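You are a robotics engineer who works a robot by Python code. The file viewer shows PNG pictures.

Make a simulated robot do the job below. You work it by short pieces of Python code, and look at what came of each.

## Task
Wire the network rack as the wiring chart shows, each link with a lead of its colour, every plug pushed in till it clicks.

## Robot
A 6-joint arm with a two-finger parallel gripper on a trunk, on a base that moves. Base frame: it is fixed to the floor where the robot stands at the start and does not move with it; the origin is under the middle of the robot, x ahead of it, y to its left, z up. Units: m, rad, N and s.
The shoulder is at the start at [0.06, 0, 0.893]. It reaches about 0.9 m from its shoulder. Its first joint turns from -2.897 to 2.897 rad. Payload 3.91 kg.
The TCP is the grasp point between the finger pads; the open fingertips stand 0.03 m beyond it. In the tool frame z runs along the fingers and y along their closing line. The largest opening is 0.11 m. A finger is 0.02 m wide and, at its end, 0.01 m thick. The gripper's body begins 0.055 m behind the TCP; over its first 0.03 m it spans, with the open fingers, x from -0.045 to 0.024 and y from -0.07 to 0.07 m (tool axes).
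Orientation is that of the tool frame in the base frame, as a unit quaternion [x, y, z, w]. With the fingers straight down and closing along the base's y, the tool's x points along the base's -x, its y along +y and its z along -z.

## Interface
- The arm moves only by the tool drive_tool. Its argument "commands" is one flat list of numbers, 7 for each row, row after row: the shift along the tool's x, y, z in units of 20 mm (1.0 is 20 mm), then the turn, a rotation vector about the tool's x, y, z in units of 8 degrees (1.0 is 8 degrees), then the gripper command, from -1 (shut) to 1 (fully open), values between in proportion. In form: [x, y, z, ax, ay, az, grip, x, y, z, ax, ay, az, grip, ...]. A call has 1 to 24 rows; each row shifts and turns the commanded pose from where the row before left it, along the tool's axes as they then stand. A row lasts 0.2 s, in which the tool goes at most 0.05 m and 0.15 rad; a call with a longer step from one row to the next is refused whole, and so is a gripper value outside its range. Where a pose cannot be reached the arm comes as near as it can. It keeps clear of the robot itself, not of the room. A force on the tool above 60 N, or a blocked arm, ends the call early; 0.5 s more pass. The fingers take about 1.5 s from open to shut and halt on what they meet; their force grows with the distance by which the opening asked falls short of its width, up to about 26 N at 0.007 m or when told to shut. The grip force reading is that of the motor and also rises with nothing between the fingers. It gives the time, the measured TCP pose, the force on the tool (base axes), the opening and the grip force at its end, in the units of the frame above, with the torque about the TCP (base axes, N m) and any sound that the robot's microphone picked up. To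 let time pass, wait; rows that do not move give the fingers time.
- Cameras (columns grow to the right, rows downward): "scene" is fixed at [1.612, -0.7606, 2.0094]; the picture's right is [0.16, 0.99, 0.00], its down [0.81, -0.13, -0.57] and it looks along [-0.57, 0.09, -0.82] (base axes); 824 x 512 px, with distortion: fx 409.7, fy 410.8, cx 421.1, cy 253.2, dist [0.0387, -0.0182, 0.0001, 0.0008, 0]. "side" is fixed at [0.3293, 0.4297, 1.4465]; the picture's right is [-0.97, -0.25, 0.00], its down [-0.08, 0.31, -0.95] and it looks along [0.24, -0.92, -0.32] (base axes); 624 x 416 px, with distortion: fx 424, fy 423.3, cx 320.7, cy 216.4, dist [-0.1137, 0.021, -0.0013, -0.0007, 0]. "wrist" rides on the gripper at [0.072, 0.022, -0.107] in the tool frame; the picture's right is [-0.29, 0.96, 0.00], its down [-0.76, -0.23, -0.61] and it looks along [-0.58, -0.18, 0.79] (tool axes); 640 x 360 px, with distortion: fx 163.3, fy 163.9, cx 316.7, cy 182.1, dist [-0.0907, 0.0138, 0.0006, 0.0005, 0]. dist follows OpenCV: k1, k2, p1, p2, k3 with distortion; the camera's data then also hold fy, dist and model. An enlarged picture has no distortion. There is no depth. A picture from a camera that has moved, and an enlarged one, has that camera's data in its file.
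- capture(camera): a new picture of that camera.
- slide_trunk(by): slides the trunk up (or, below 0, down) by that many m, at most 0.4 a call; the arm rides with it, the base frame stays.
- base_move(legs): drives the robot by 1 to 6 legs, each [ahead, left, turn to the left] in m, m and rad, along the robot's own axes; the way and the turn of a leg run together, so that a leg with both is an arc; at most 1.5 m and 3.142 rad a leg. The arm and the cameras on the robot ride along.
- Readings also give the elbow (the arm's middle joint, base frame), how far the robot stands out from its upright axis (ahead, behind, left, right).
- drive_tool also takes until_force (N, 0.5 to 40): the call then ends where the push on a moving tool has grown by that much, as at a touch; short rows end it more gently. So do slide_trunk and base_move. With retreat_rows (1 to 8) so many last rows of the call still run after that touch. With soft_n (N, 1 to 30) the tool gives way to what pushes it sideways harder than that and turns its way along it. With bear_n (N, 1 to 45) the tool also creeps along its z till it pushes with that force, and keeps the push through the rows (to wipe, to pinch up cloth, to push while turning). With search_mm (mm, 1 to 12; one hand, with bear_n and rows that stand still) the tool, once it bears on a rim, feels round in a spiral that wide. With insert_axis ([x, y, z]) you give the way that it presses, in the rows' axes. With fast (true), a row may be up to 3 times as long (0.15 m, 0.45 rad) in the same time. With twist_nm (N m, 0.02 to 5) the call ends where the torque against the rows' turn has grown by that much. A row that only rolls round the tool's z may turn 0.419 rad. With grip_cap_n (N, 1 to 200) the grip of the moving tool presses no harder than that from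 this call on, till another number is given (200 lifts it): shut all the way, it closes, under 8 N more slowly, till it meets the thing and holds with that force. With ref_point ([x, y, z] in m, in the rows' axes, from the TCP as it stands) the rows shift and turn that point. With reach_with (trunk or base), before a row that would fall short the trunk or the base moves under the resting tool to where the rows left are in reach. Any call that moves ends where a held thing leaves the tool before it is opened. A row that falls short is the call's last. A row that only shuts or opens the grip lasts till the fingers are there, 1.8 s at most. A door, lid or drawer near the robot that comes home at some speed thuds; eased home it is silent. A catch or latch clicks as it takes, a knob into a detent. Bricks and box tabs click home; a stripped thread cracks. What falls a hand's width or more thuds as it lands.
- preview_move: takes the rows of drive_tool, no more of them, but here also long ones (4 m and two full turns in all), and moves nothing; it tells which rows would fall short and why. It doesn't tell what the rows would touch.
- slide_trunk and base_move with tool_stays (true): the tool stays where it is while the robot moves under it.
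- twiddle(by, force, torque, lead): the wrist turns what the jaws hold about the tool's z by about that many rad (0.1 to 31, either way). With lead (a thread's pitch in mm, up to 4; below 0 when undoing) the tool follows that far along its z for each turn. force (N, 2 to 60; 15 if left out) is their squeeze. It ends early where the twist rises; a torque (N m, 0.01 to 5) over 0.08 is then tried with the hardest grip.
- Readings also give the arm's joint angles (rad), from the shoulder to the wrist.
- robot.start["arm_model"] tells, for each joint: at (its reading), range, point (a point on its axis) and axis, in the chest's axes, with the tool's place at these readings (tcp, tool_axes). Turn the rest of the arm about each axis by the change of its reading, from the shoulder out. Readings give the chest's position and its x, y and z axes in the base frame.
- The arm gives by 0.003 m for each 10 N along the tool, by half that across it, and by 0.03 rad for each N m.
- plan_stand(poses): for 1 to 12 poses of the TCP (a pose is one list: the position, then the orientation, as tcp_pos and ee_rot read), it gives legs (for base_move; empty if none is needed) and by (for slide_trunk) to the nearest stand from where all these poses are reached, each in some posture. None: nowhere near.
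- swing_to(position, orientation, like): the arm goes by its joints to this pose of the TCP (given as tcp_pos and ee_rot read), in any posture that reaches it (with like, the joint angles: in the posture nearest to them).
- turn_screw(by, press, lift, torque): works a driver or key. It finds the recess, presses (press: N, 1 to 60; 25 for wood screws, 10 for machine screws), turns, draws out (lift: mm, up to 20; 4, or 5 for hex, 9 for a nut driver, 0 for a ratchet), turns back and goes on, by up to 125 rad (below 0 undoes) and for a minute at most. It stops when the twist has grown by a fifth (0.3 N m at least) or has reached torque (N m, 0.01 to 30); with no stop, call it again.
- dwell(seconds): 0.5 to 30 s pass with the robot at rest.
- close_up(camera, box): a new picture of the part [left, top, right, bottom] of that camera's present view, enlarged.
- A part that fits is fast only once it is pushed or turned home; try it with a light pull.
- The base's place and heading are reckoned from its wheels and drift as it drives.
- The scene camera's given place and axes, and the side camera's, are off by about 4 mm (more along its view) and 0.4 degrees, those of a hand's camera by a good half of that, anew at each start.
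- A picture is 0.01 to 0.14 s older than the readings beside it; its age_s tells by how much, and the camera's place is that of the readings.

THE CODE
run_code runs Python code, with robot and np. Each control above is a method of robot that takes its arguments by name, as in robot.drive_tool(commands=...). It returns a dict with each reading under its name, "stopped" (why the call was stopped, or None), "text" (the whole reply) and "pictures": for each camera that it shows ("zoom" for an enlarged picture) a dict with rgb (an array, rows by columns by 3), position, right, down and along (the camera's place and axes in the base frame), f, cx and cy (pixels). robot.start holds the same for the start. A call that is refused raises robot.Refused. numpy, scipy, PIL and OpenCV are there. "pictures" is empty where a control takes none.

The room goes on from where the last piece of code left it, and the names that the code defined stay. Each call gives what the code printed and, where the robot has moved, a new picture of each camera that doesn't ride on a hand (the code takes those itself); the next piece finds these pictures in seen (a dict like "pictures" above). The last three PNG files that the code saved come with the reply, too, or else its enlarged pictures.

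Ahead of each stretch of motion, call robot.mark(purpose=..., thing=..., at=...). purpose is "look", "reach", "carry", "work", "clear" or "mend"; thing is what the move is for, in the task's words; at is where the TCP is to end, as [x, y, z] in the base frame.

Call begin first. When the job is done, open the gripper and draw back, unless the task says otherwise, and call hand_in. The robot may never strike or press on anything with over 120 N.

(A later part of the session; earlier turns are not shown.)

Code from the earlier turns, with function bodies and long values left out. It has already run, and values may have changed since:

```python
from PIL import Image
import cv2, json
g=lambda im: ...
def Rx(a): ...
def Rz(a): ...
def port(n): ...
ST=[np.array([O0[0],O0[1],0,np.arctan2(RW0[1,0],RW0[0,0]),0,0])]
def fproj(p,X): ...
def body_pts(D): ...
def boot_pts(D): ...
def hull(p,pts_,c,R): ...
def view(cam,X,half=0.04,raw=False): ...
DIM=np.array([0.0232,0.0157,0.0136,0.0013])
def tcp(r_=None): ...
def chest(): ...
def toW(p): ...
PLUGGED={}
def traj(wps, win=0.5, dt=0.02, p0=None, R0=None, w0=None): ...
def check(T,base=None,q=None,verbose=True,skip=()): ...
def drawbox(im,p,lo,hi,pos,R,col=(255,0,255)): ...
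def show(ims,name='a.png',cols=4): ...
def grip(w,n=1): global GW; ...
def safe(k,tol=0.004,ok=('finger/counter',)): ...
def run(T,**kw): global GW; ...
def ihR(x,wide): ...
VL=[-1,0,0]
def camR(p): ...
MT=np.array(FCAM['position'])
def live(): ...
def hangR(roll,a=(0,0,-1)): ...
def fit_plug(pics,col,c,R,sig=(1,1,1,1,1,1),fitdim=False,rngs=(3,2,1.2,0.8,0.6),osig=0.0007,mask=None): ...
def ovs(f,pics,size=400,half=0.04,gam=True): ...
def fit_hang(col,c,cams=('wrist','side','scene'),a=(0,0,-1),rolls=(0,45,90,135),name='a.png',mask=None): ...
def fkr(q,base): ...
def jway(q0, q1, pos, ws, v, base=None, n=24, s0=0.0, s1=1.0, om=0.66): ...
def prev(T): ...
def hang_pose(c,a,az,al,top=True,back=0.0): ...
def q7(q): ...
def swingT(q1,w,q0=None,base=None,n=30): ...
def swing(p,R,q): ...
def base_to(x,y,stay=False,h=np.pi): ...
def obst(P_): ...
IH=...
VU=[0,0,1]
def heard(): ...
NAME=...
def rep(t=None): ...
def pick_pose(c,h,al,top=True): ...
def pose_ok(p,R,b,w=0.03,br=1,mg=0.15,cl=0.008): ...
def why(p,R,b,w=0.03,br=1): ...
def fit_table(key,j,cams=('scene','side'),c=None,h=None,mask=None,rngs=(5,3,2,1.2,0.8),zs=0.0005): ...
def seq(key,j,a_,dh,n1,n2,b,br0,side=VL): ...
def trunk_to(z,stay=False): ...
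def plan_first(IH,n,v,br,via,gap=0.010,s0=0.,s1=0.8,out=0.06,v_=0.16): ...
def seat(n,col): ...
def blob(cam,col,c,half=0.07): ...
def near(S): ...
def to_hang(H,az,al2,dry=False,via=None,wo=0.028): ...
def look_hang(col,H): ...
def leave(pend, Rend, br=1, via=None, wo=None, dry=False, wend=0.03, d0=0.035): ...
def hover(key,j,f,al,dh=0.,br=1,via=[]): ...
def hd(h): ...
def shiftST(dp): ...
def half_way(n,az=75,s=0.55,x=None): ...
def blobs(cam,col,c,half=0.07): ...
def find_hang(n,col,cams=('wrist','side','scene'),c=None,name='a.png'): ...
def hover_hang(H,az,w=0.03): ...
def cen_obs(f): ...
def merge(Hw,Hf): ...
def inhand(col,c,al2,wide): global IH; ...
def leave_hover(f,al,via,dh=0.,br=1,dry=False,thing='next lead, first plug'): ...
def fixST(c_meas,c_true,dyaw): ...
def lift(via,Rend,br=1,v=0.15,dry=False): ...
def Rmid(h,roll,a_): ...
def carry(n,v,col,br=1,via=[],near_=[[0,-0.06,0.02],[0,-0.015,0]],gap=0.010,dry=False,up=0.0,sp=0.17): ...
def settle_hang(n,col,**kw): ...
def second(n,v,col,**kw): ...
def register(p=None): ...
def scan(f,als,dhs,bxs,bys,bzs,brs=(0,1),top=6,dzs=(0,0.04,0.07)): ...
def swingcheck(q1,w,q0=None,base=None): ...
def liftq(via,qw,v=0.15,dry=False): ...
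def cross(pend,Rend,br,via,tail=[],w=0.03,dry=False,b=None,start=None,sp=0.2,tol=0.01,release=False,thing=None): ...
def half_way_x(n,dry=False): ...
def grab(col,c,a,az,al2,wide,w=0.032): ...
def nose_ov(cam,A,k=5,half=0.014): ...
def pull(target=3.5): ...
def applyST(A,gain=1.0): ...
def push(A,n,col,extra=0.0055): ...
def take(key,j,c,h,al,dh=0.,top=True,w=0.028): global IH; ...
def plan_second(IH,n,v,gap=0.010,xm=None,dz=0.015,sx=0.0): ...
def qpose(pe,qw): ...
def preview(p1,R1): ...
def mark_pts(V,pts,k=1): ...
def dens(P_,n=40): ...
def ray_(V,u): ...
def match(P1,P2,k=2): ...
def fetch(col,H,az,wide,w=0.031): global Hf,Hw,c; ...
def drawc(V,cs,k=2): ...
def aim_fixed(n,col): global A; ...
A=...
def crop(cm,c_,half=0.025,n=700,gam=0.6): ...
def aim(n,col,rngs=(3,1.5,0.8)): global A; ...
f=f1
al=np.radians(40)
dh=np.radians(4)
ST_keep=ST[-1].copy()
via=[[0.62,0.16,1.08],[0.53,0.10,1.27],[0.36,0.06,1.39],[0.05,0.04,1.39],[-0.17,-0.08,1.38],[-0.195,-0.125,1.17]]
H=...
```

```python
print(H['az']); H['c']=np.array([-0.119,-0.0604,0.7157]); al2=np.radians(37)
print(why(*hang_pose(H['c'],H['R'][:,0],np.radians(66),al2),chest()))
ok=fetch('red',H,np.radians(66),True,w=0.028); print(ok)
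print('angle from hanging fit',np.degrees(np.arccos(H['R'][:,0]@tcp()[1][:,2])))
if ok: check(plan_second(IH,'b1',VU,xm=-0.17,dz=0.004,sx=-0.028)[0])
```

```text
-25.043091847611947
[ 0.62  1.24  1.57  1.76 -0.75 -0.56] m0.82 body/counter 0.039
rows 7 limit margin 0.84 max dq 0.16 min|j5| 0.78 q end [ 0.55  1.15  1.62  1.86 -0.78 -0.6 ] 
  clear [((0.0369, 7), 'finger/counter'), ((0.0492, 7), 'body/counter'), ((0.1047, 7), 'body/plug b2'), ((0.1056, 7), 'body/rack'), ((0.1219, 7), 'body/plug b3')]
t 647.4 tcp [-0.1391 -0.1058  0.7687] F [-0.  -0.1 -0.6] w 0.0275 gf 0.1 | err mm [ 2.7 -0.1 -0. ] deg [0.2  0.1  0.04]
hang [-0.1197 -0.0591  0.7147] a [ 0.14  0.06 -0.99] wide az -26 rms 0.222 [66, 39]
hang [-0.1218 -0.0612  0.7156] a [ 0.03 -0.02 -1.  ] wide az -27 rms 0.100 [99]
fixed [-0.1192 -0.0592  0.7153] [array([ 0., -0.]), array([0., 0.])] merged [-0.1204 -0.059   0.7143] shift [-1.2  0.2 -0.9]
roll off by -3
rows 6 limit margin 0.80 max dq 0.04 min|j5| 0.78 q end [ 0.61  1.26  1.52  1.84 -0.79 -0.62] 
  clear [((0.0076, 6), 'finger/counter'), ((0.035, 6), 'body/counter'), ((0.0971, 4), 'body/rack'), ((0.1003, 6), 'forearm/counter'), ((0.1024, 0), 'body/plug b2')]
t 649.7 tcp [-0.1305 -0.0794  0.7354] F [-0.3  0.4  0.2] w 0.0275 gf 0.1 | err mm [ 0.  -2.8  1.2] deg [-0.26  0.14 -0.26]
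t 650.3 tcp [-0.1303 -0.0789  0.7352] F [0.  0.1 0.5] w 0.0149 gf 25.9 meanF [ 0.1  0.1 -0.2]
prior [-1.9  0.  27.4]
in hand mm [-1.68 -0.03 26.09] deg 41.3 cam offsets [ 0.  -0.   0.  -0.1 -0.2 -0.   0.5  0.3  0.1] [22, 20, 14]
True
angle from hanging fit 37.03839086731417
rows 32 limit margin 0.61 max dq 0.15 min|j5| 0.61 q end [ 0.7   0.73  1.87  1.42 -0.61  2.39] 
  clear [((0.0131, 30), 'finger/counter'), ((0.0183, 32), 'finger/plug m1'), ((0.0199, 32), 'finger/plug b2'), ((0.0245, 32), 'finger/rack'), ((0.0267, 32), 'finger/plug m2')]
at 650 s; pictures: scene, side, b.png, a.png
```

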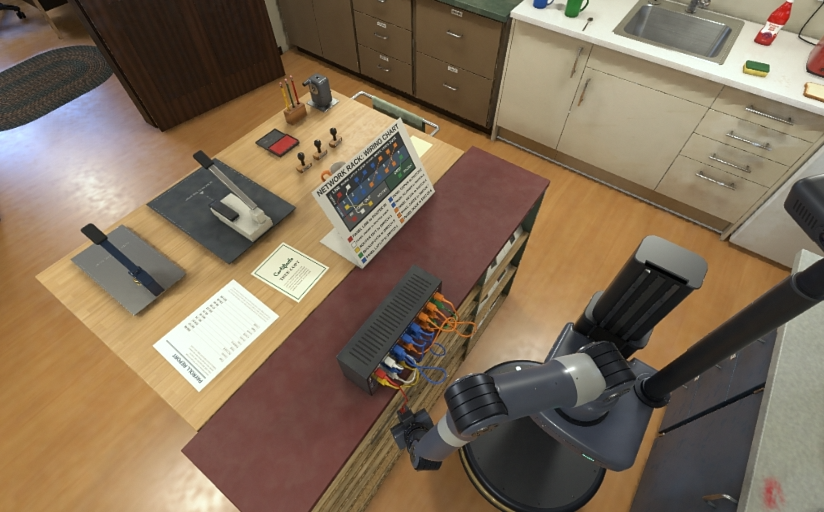

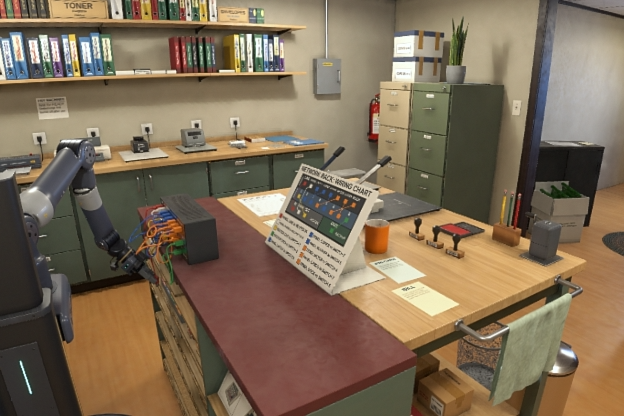

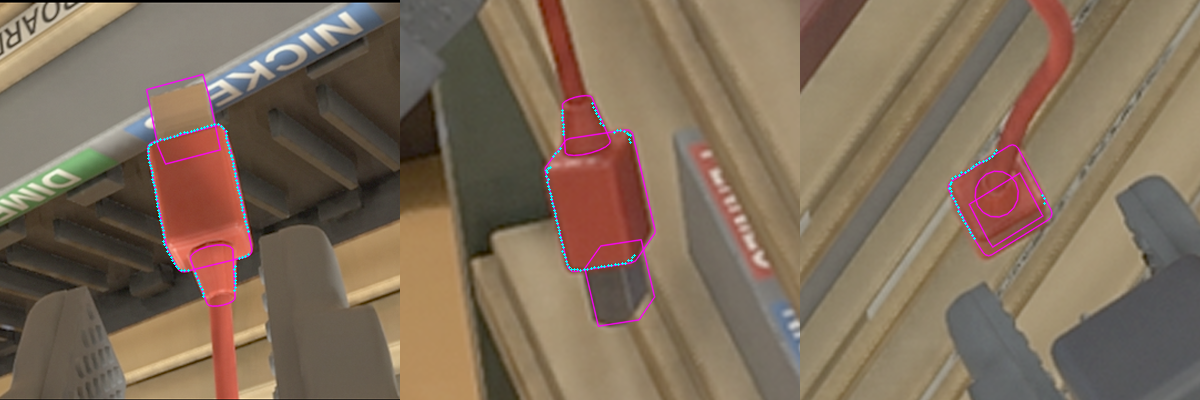

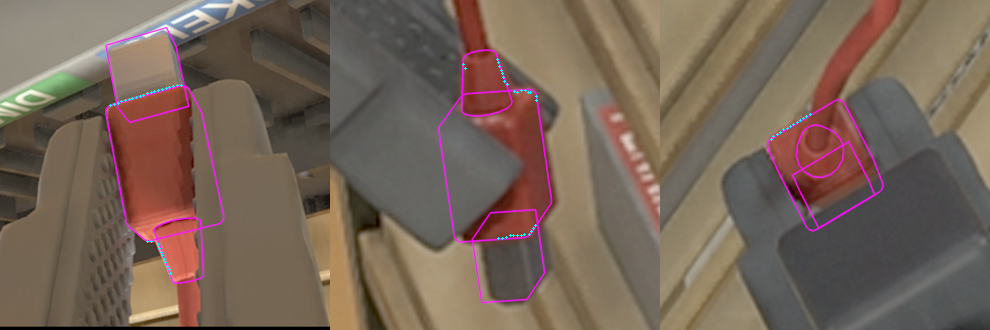

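```python
IH['x']=np.array([-0.0017,0,0.0266,np.radians(39.5)])
second('b1',VU,'red',xm=-0.17,dz=0.004,sx=-0.028,gap=0.011)
```

```text
rows 31 limit margin 0.55 max dq 0.16 min|j5| 0.64 q end [ 0.69  0.74  1.88  1.37 -0.64  2.45] 
  clear [((0.0133, 0), 'finger/counter'), ((0.0199, 31), 'finger/plug m1'), ((0.02, 31), 'finger/plug b2'), ((0.026, 31), 'finger/rack'), ((0.0278, 31), 'finger/plug m2')]
t 657.1 tcp [-0.1336 -0.0598  0.9245] F [-1.2 -0.7 -0. ] w 0.0149 gf 25.7 | err mm [-0.8 -4.2  3. ] deg [ 0.46 -0.31  0.21]
aim: tip-port mm [ -0.7 -13.1   1.2] nose dir [-0.003  1.     0.002] wide dir [1.    0.003 0.005] | in hand [-1.9 -0.  26.8] 39.2 | tool corr [-1.4  0.9 -0. ] [0.01 0.02 0.03] [] [7, 0, 34]
at 657 s; pictures: scene, side, a.png, c.png, b.png
```

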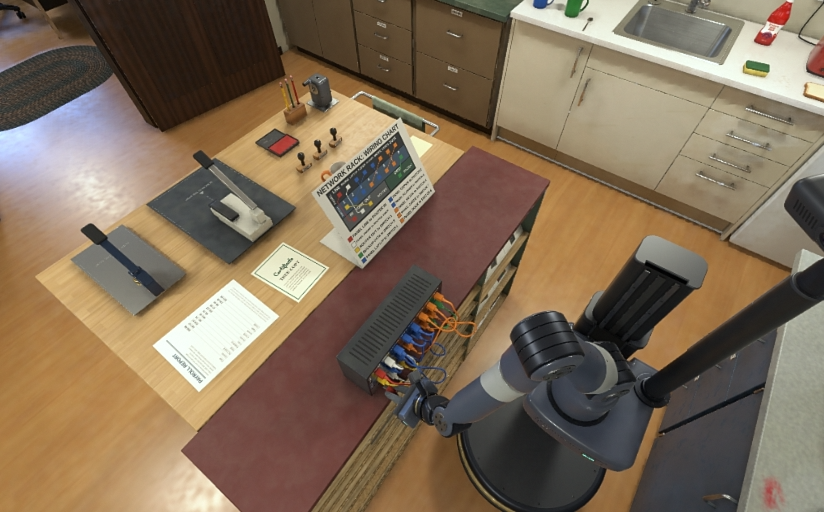

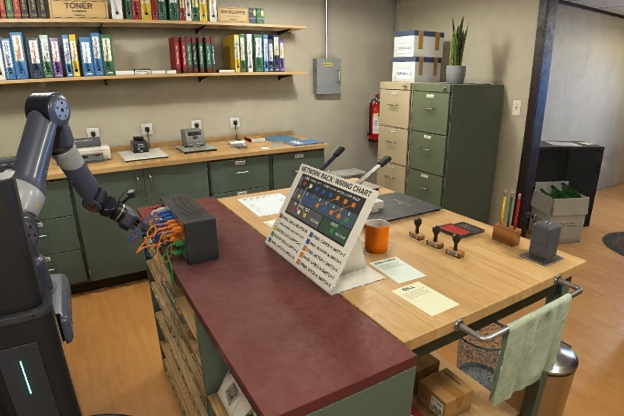

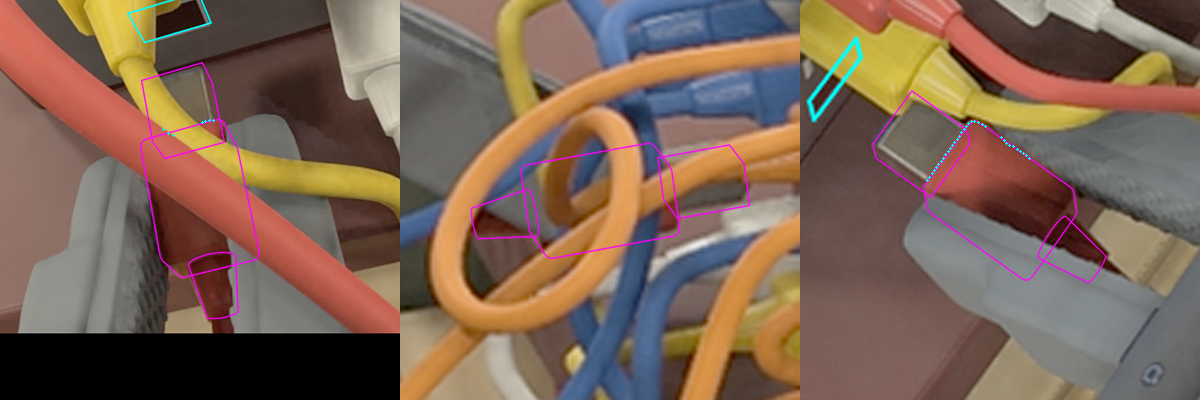

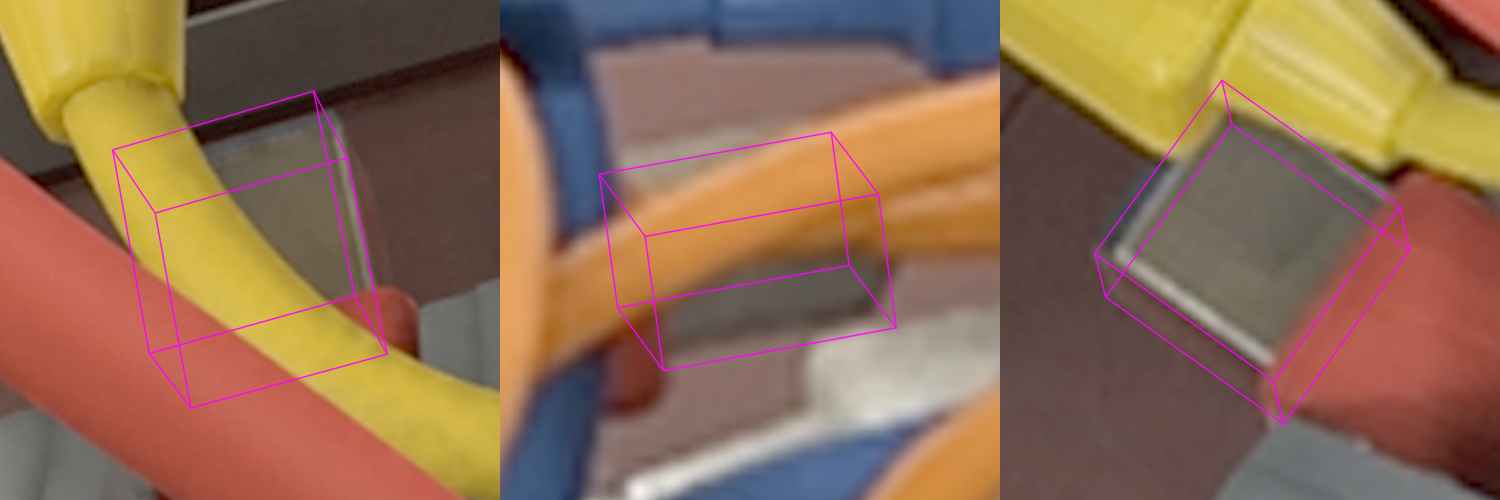

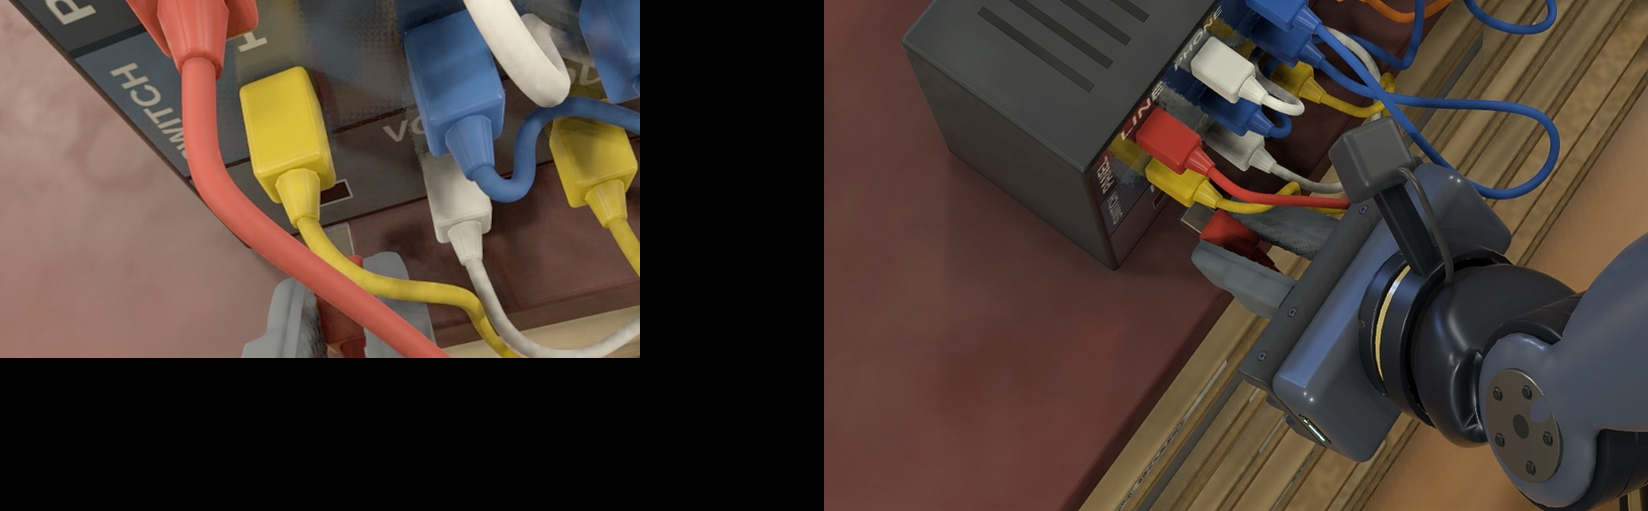

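```python
IH['x']=np.array([-0.0018,0,0.0267,np.radians(39.3)])
def both(n,tip,half=0.02):
    # overlay the plug at a given offset from the port; the wrist camera is placed from the known in-hand pose
    p_,R_=live(); x_=IH['x']; Rp=R_@ihR(x_,IH['wide']); c_=port(n)+np.array(tip)-Rp[:,0]*0.0251; ims=[]
    for cm in ('wrist','side','scene'):
        v=view(cm,c_+[0,0.02,0],0.02)
        if cm=='wrist':
            Rc=np.stack([v['right'],v['down'],v['along']],1); pv=view; Rt=R_; v=dict(v); v['position']=c_-Rt@x_[:3]+Rt@MT
        cc=c_+[0,0.024,0]; uv=fproj(v,cc[None])[0]; s=600/(2*half*v['f']/((cc-v['position'])@v['along']))
        q=dict(v); q['f']=v['f']*s; q['cx']=(v['cx']-uv[0])*s+300; q['cy']=(v['cy']-uv[1])*s+300
        q['rgb']=g(cv2.warpAffine(v['rgb'],np.array([[s,0,300-s*uv[0]],[0,s,300-s*uv[1]]]),(600,600),flags=cv2.INTER_CUBIC))
        drawbox(q['rgb'],q,(0.0116,-0.00585,-0.004),(0.0241,0.00585,0.004),c_,Rp); drawbox(q['rgb'],q,(-0.0069,0,-0.0054),(0.0069,0,0.0054),port(n),np.eye(3),(0,255,255)); ims.append(q['rgb'])
    show(ims,'c.png'); return Rp
Rp=both('b1',[-0.001,-0.0135,0.0027]); print(np.round(Rp,3))
```

```text
[[-0.003  1.     0.006]
 [ 1.     0.003  0.004]
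 [ 0.003  0.006 -1.   ]]
at 657 s; pictures: c.png
```

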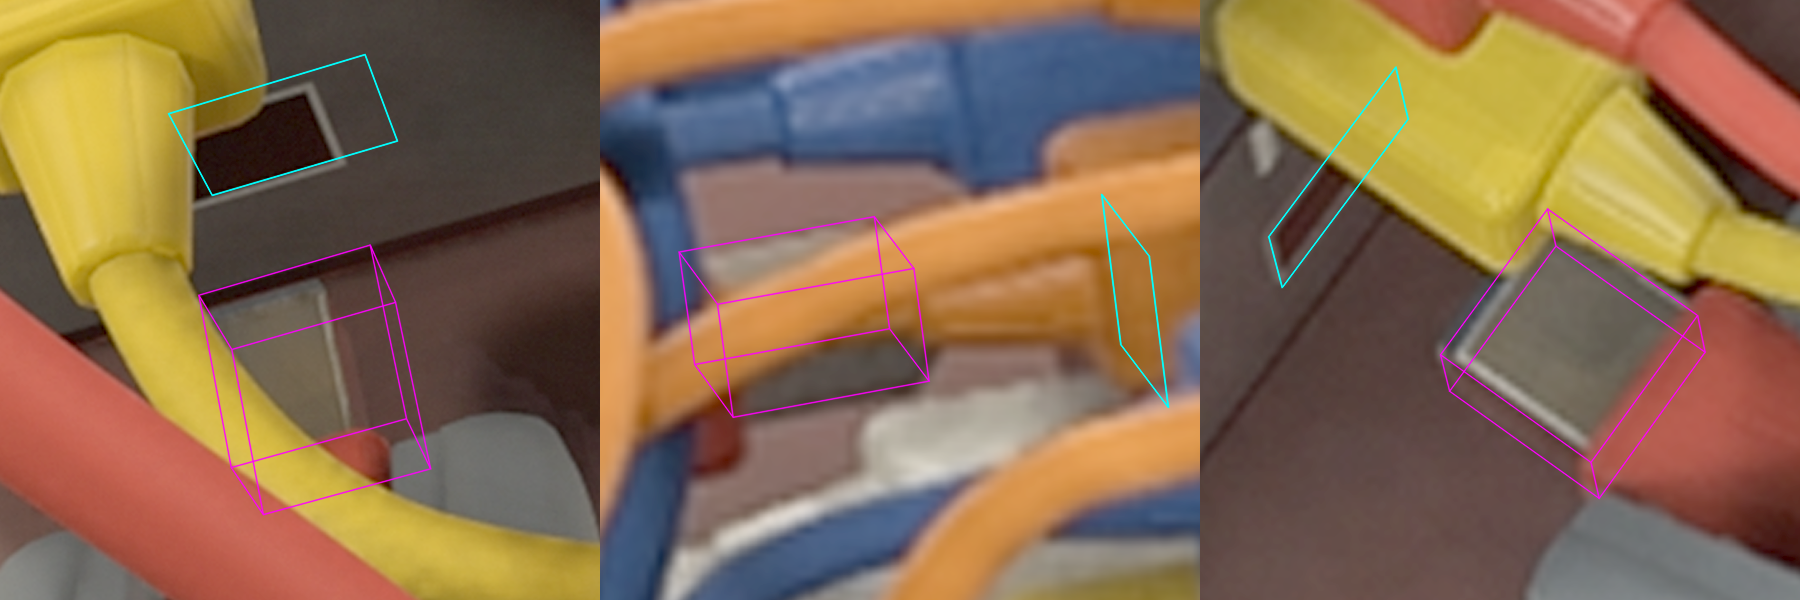

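```python
A=dict(x=IH['x'],wide=True,R=Rp,tip=np.array([-0.0008,-0.0135,0.0027])); y0=live()[0][1]
ok=push(A,'b1','red'); print(ok)
if ok:
    pull(4.5); live(); print('travel mm',(tcp()[0][1]-y0)*1000); PLUGGED['b1']='red'
show([crop(cm,port('b1')+[0,-0.012,0],0.035) for cm in ('wrist','scene')],'a.png')
```

```text
t 660.4 tcp [-0.1326 -0.0333  0.9212] F [ -1.7 -13.3   2.8] w 0.0148 gf 26.0 | err mm [-1.4 -7.   1.1] deg [0.03 0.19 0.01]
   > heard: snap
True
t 661.3 tcp [-0.1326 -0.0335  0.9209] F [-2.6  3.3  2.5] w 0.0148 gf 26.2 meanF [-2.5  3.7  2.8]
travel mm 28.03948040172298
at 661 s; pictures: scene, side, a.png
```

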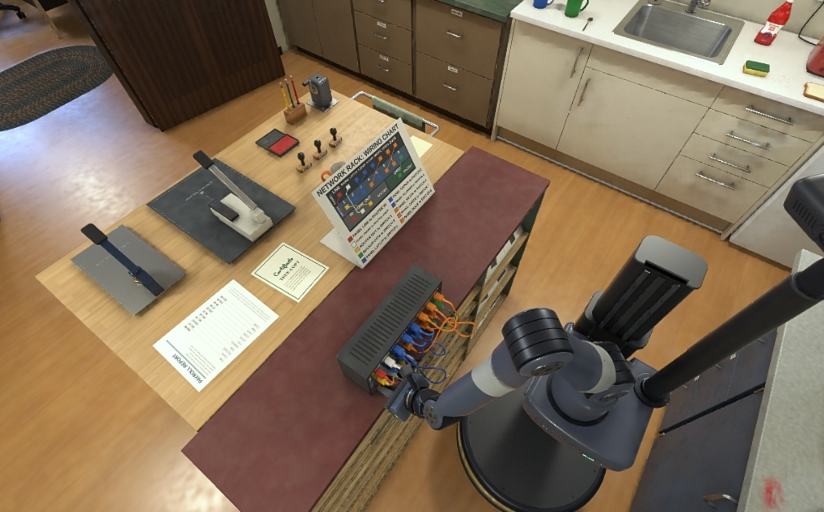

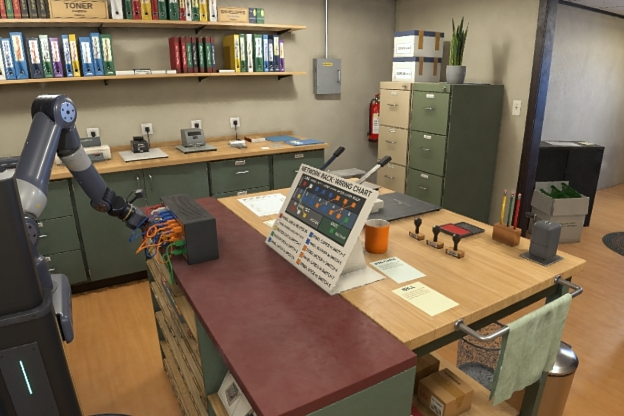

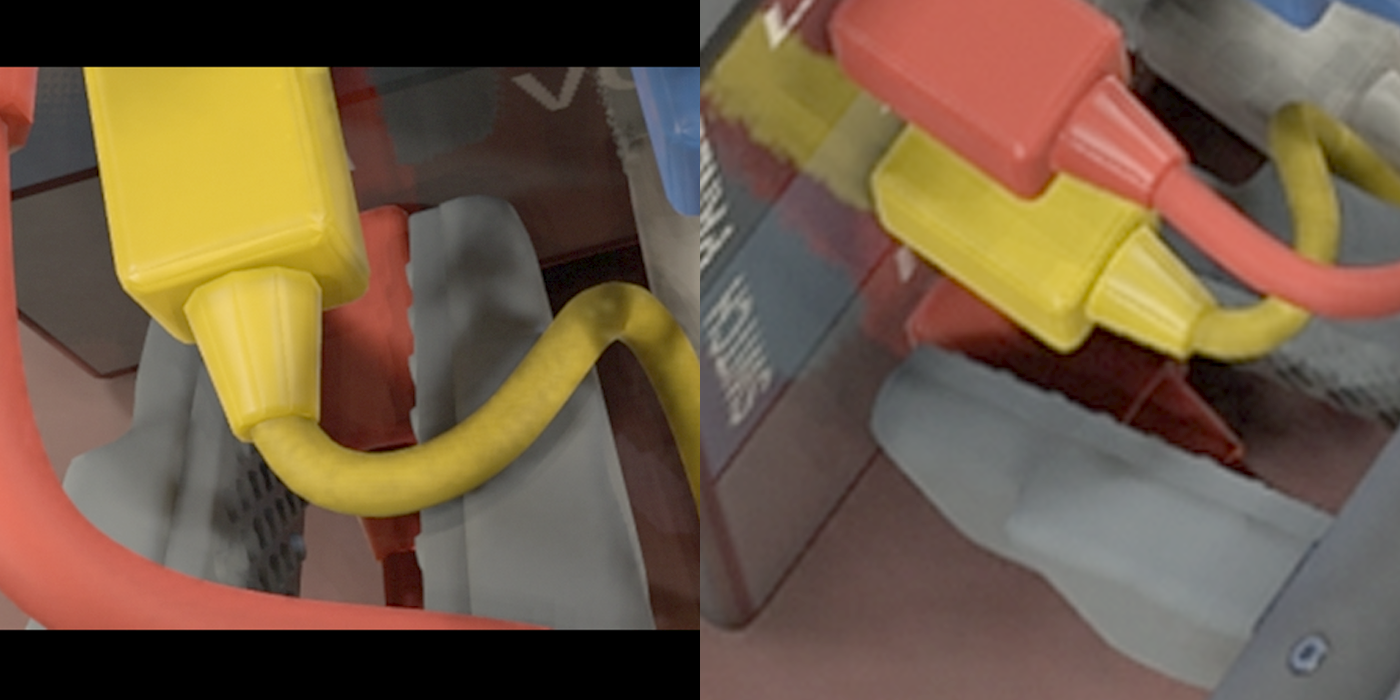

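```python
p0,R0=live(); wo=0.025; back=p0-R0[:,2]*0.075+[-0.003,-0.025,0]; pe=np.array([-0.18,-0.2,1.04])
Re=Rz(np.radians(-15))@Rx(np.radians(8))@R0
T=traj([(p0-R0[:,2]*0.018,R0,wo,0.05),(back,R0,wo,0.1),(back+[-0.02,-0.04,0.025],R0,0.04,0.14),(pe,Re,0.09,0.14)],w0=wo,win=0.4); k=check(T)
if safe(k,0.002,ok=('finger/rack',)):
    robot.mark(purpose='clear',thing='wired rack',at=toW(pe)); grip(wo); run(T); live()
    Image.fromarray(cv2.resize(view('scene',[0.0,-0.04,0.94],0.15)['rgb'],None,fx=2,fy=2,interpolation=cv2.INTER_CUBIC)).save('a.png')
    Image.fromarray(cv2.resize(g(view('wrist',[-0.03,-0.02,0.945],0.11)['rgb']),None,fx=2,fy=2,interpolation=cv2.INTER_CUBIC)).save('b.png')
    Image.fromarray(cv2.resize(view('scene',[0.345,0.34,1.0],0.19)['rgb'],None,fx=2,fy=2,interpolation=cv2.INTER_CUBIC)).save('c.png')
```

```text
rows 13 limit margin 0.55 max dq 0.16 min|j5| 0.63 q end [ 0.19  0.53  1.81  2.   -1.24  2.27] 
  clear [((0.0009, 0), 'finger/rack'), ((0.0036, 2), 'finger/plug b1'), ((0.0065, 2), 'finger/plug b2'), ((0.0086, 1), 'finger/plug m2'), ((0.0103, 2), 'finger/plug m1')]
t 662.8 tcp [-0.134  -0.0358  0.9228] F [-2.  -2.1  0.3] w 0.0246 gf 0.0 meanF [-1.  -0.4 -0.5]
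t 665.8 tcp [-0.1801 -0.2043  1.042 ] F [0.1 0.6 0.3] w 0.0901 gf 0.1 | err mm [-0.1 -4.3  2. ] deg [-0.44 -0.07 -0.11]
at 666 s; pictures: scene, side, a.png, b.png, c.png
```

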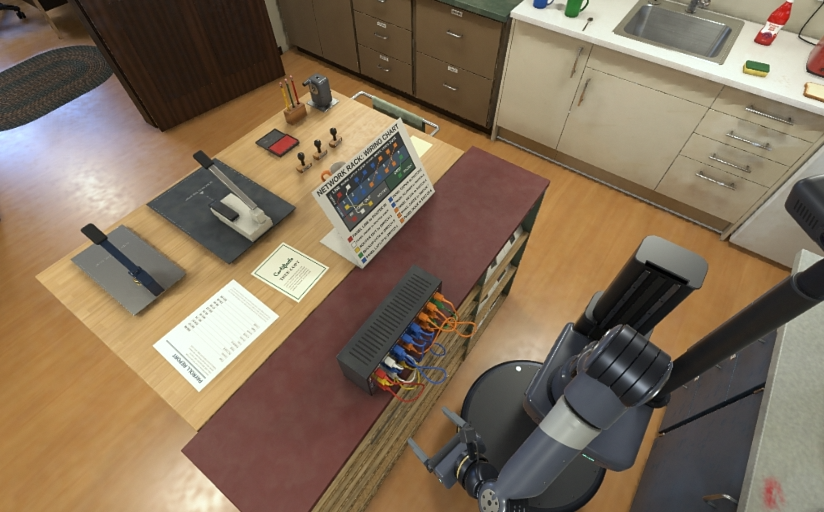

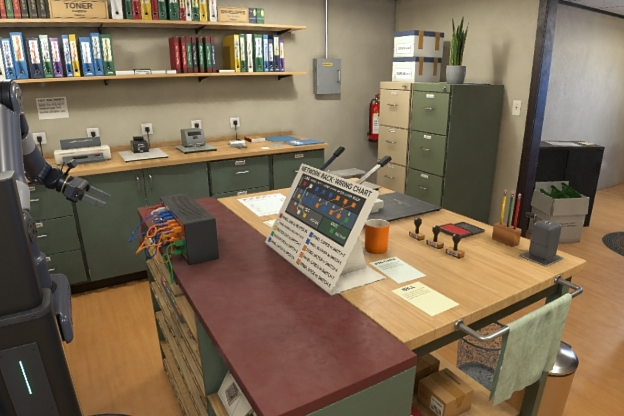

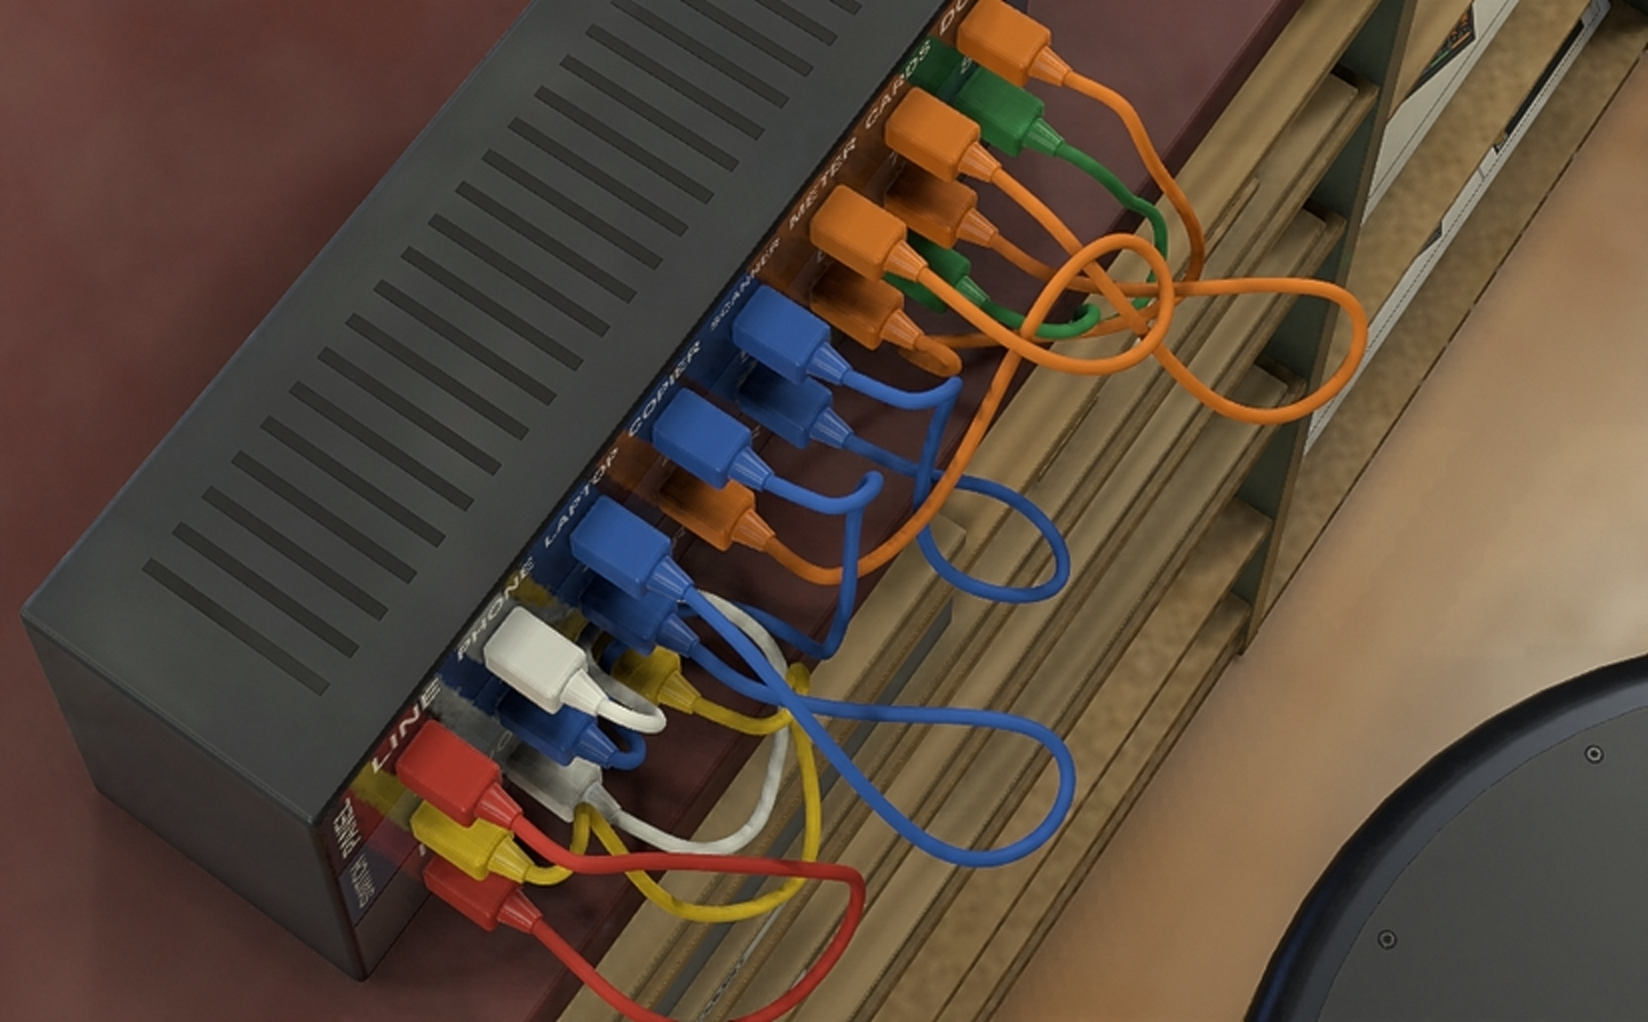

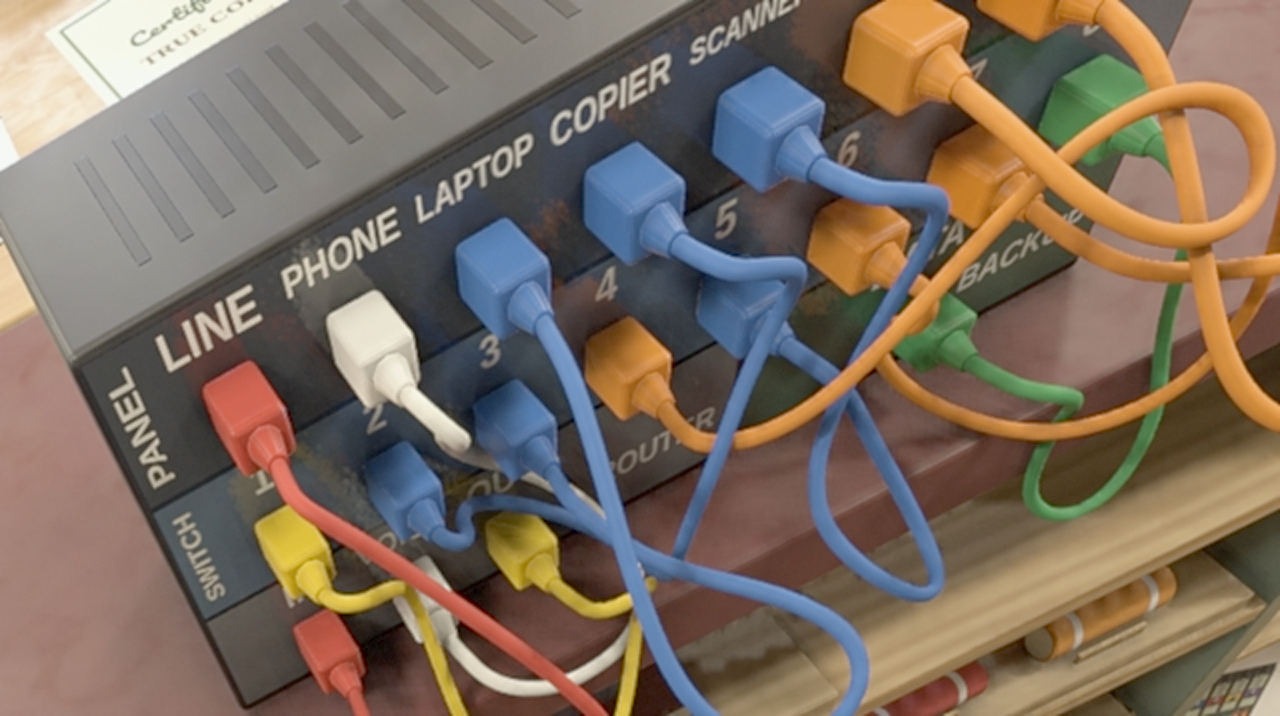

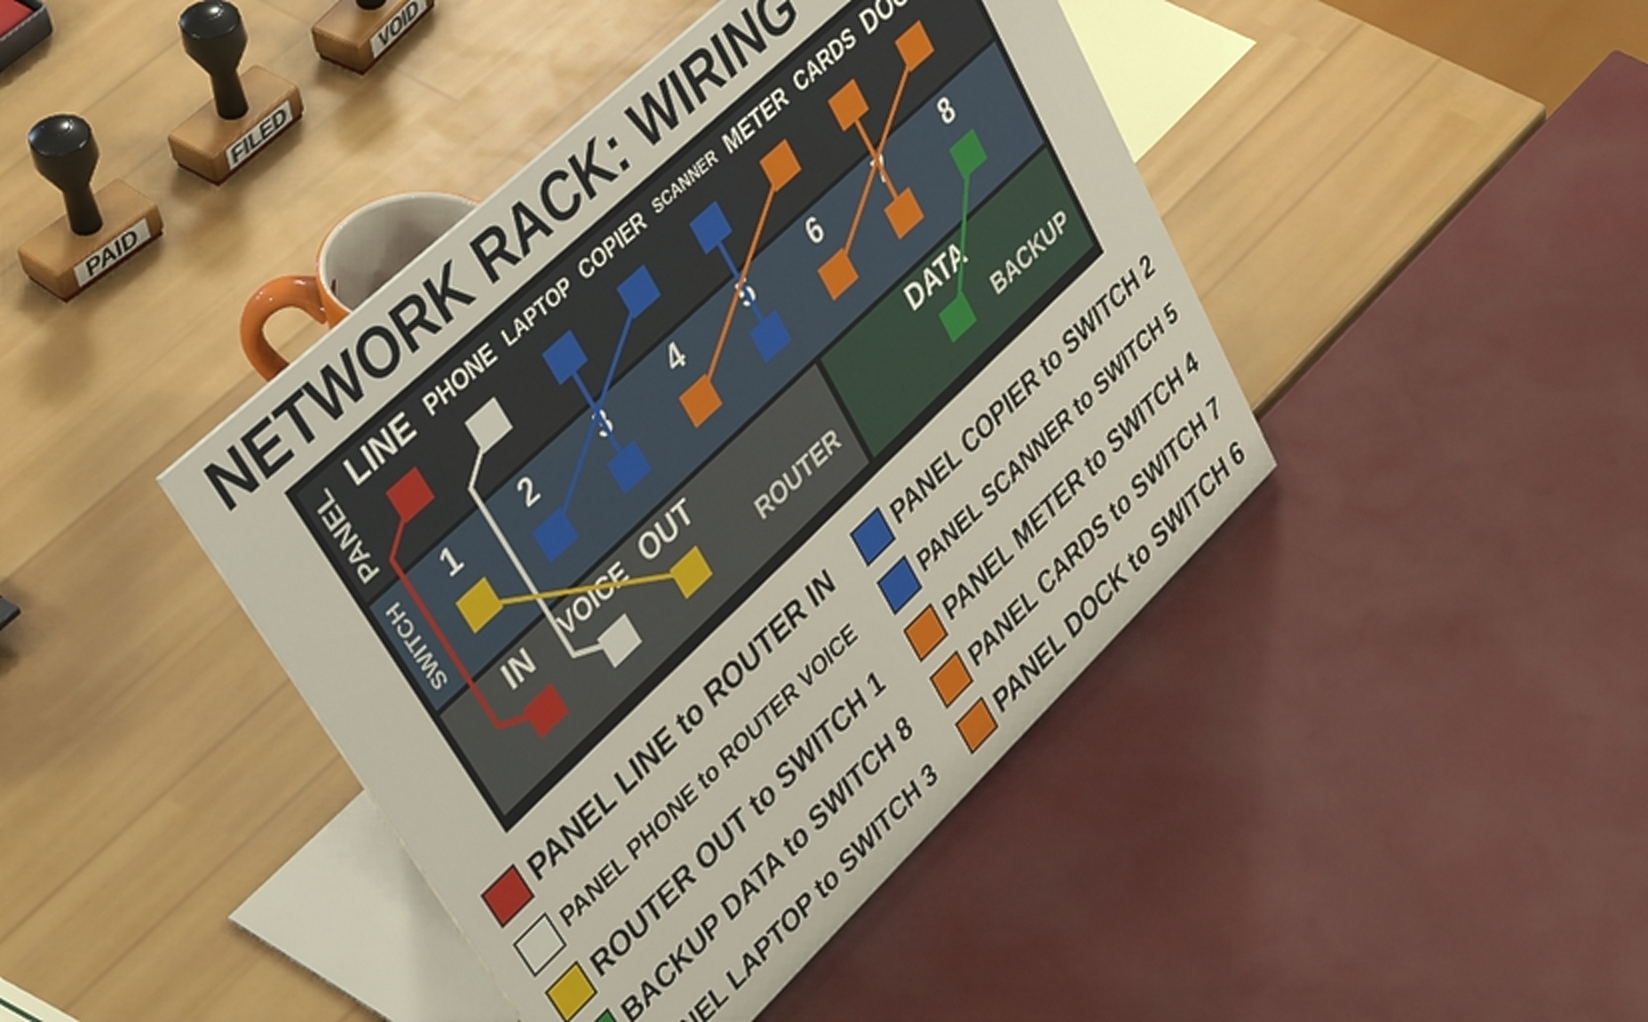

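```python
ims=[]; Rs=np.array([[0,1,0],[1,0,0],[0,0,-1.]]).T
for n_ in sorted(PLUGGED,key=lambda s:('tmb'.index(s[0]),s[1])):
    c_=port(n_)+[0,-0.0118,0]; v=view('scene',c_,0.02); cc=c_+[0,-0.005,0]; uv=fproj(v,cc[None])[0]; s=300/(0.056*v['f']/((cc-v['position'])@v['along']))
    q=dict(v); q['f']=v['f']*s; q['cx']=(v['cx']-uv[0])*s+150; q['cy']=(v['cy']-uv[1])*s+150
    im=np.ascontiguousarray(g(cv2.warpAffine(v['rgb'],np.array([[s,0,150-s*uv[0]],[0,s,150-s*uv[1]]]),(300,300),flags=cv2.INTER_CUBIC)))
    for fn_ in (body_pts,boot_pts): cv2.polylines(im,[np.round(hull(q,fn_(DIM),c_,Rs)*16).astype('i4')],True,(255,0,255),1,cv2.LINE_AA,4)
    cv2.putText(im,NAME[n_],(5,290),cv2.FONT_HERSHEY_SIMPLEX,0.6,(255,255,255),2); ims.append(im)
show(ims,'a.png',5); print(len(PLUGGED))
show([robot.start['pictures']['scene']['rgb'],robot.capture(camera='scene')['pictures']['scene']['rgb']],'b.png',2)
```

```text
20
at 666 s; pictures: a.png, b.png
```

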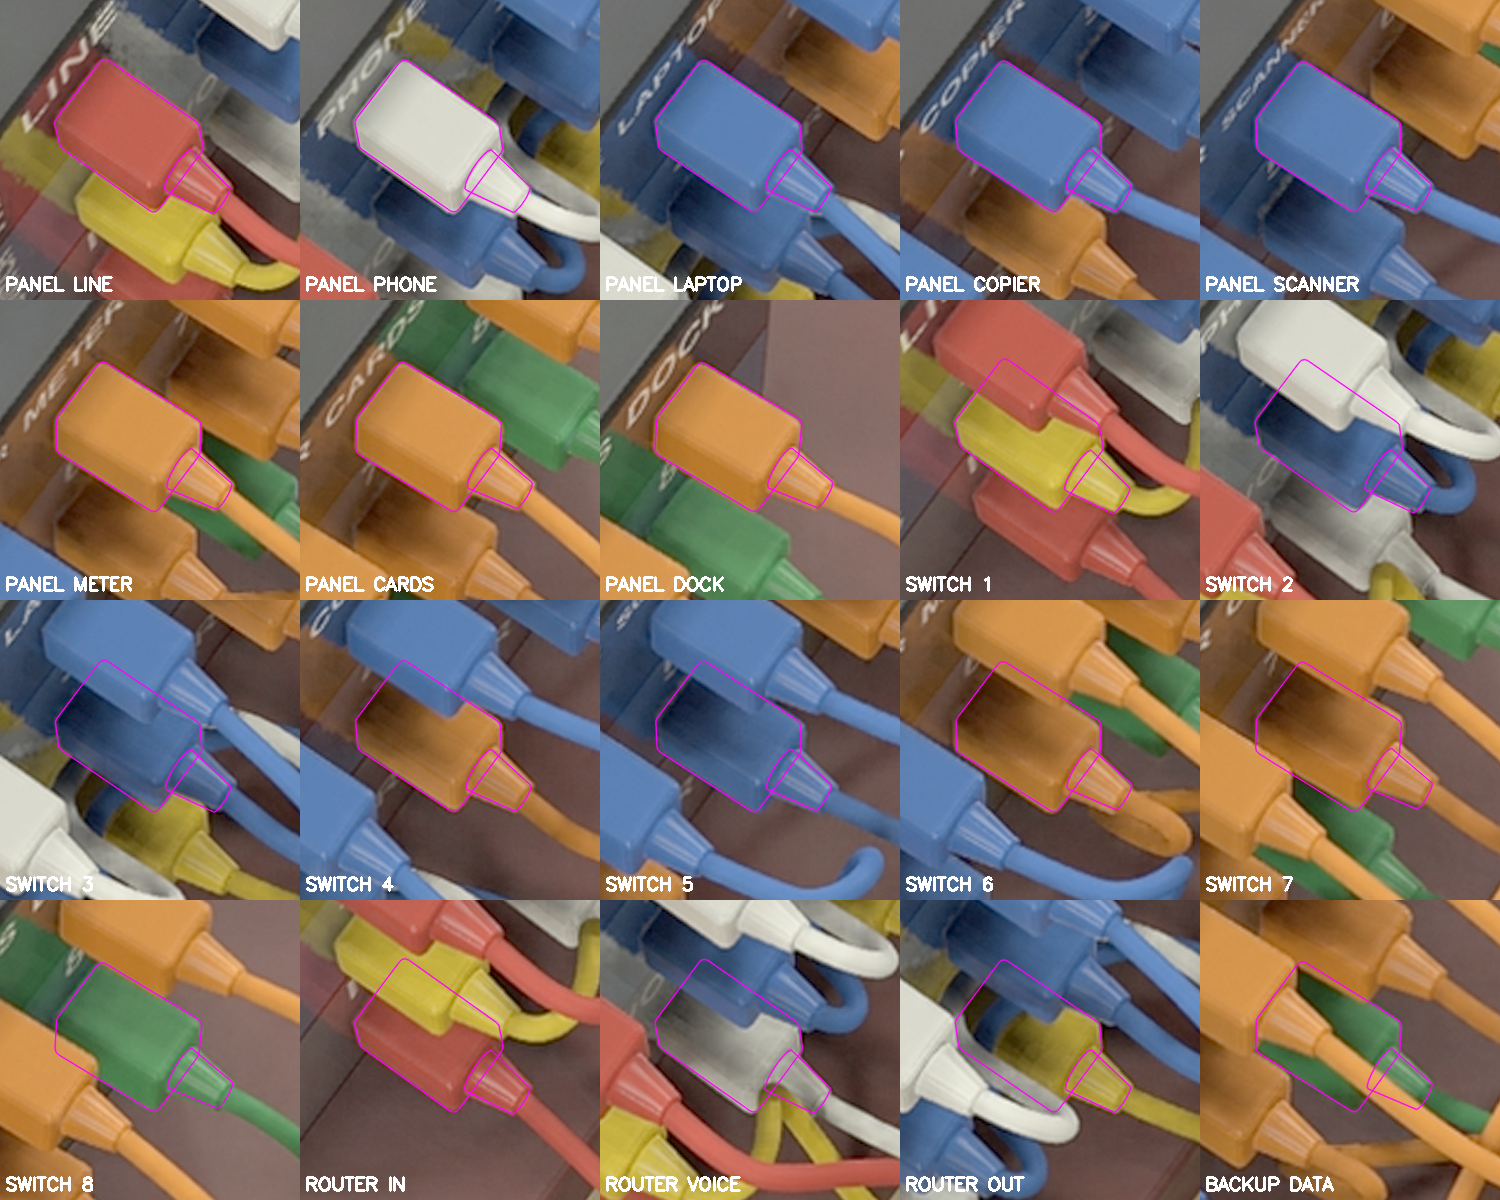

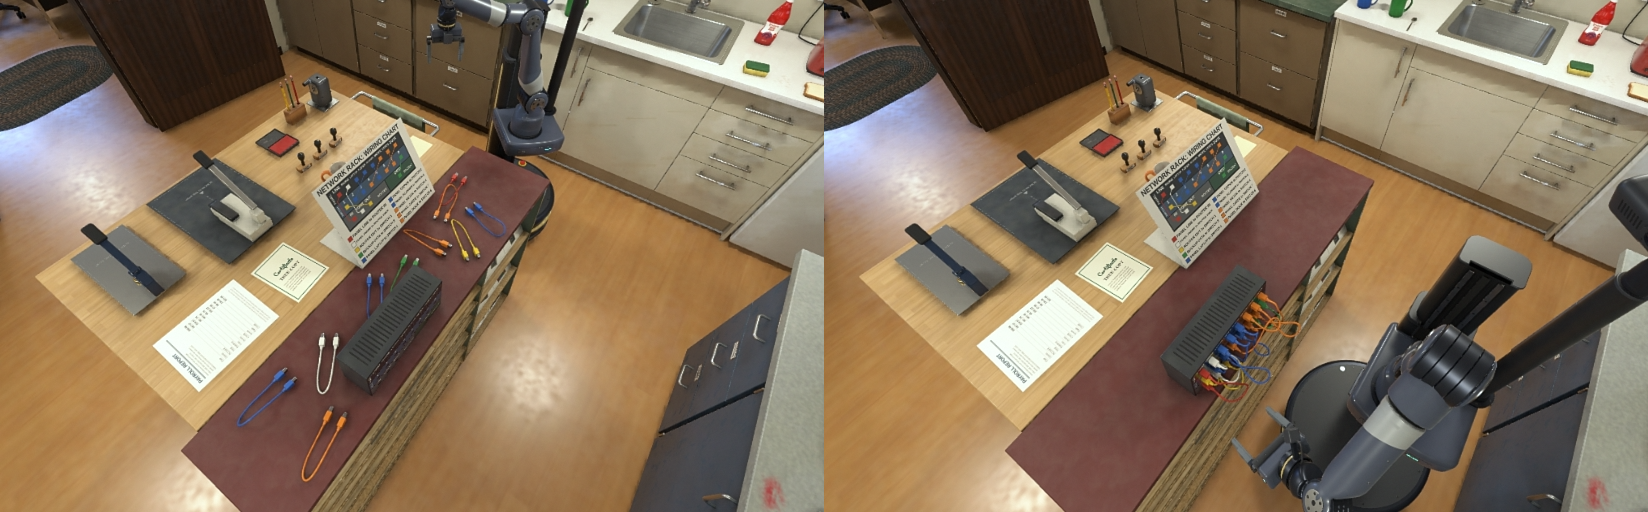

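Request:
hand_in()

```text
Handed in.
```

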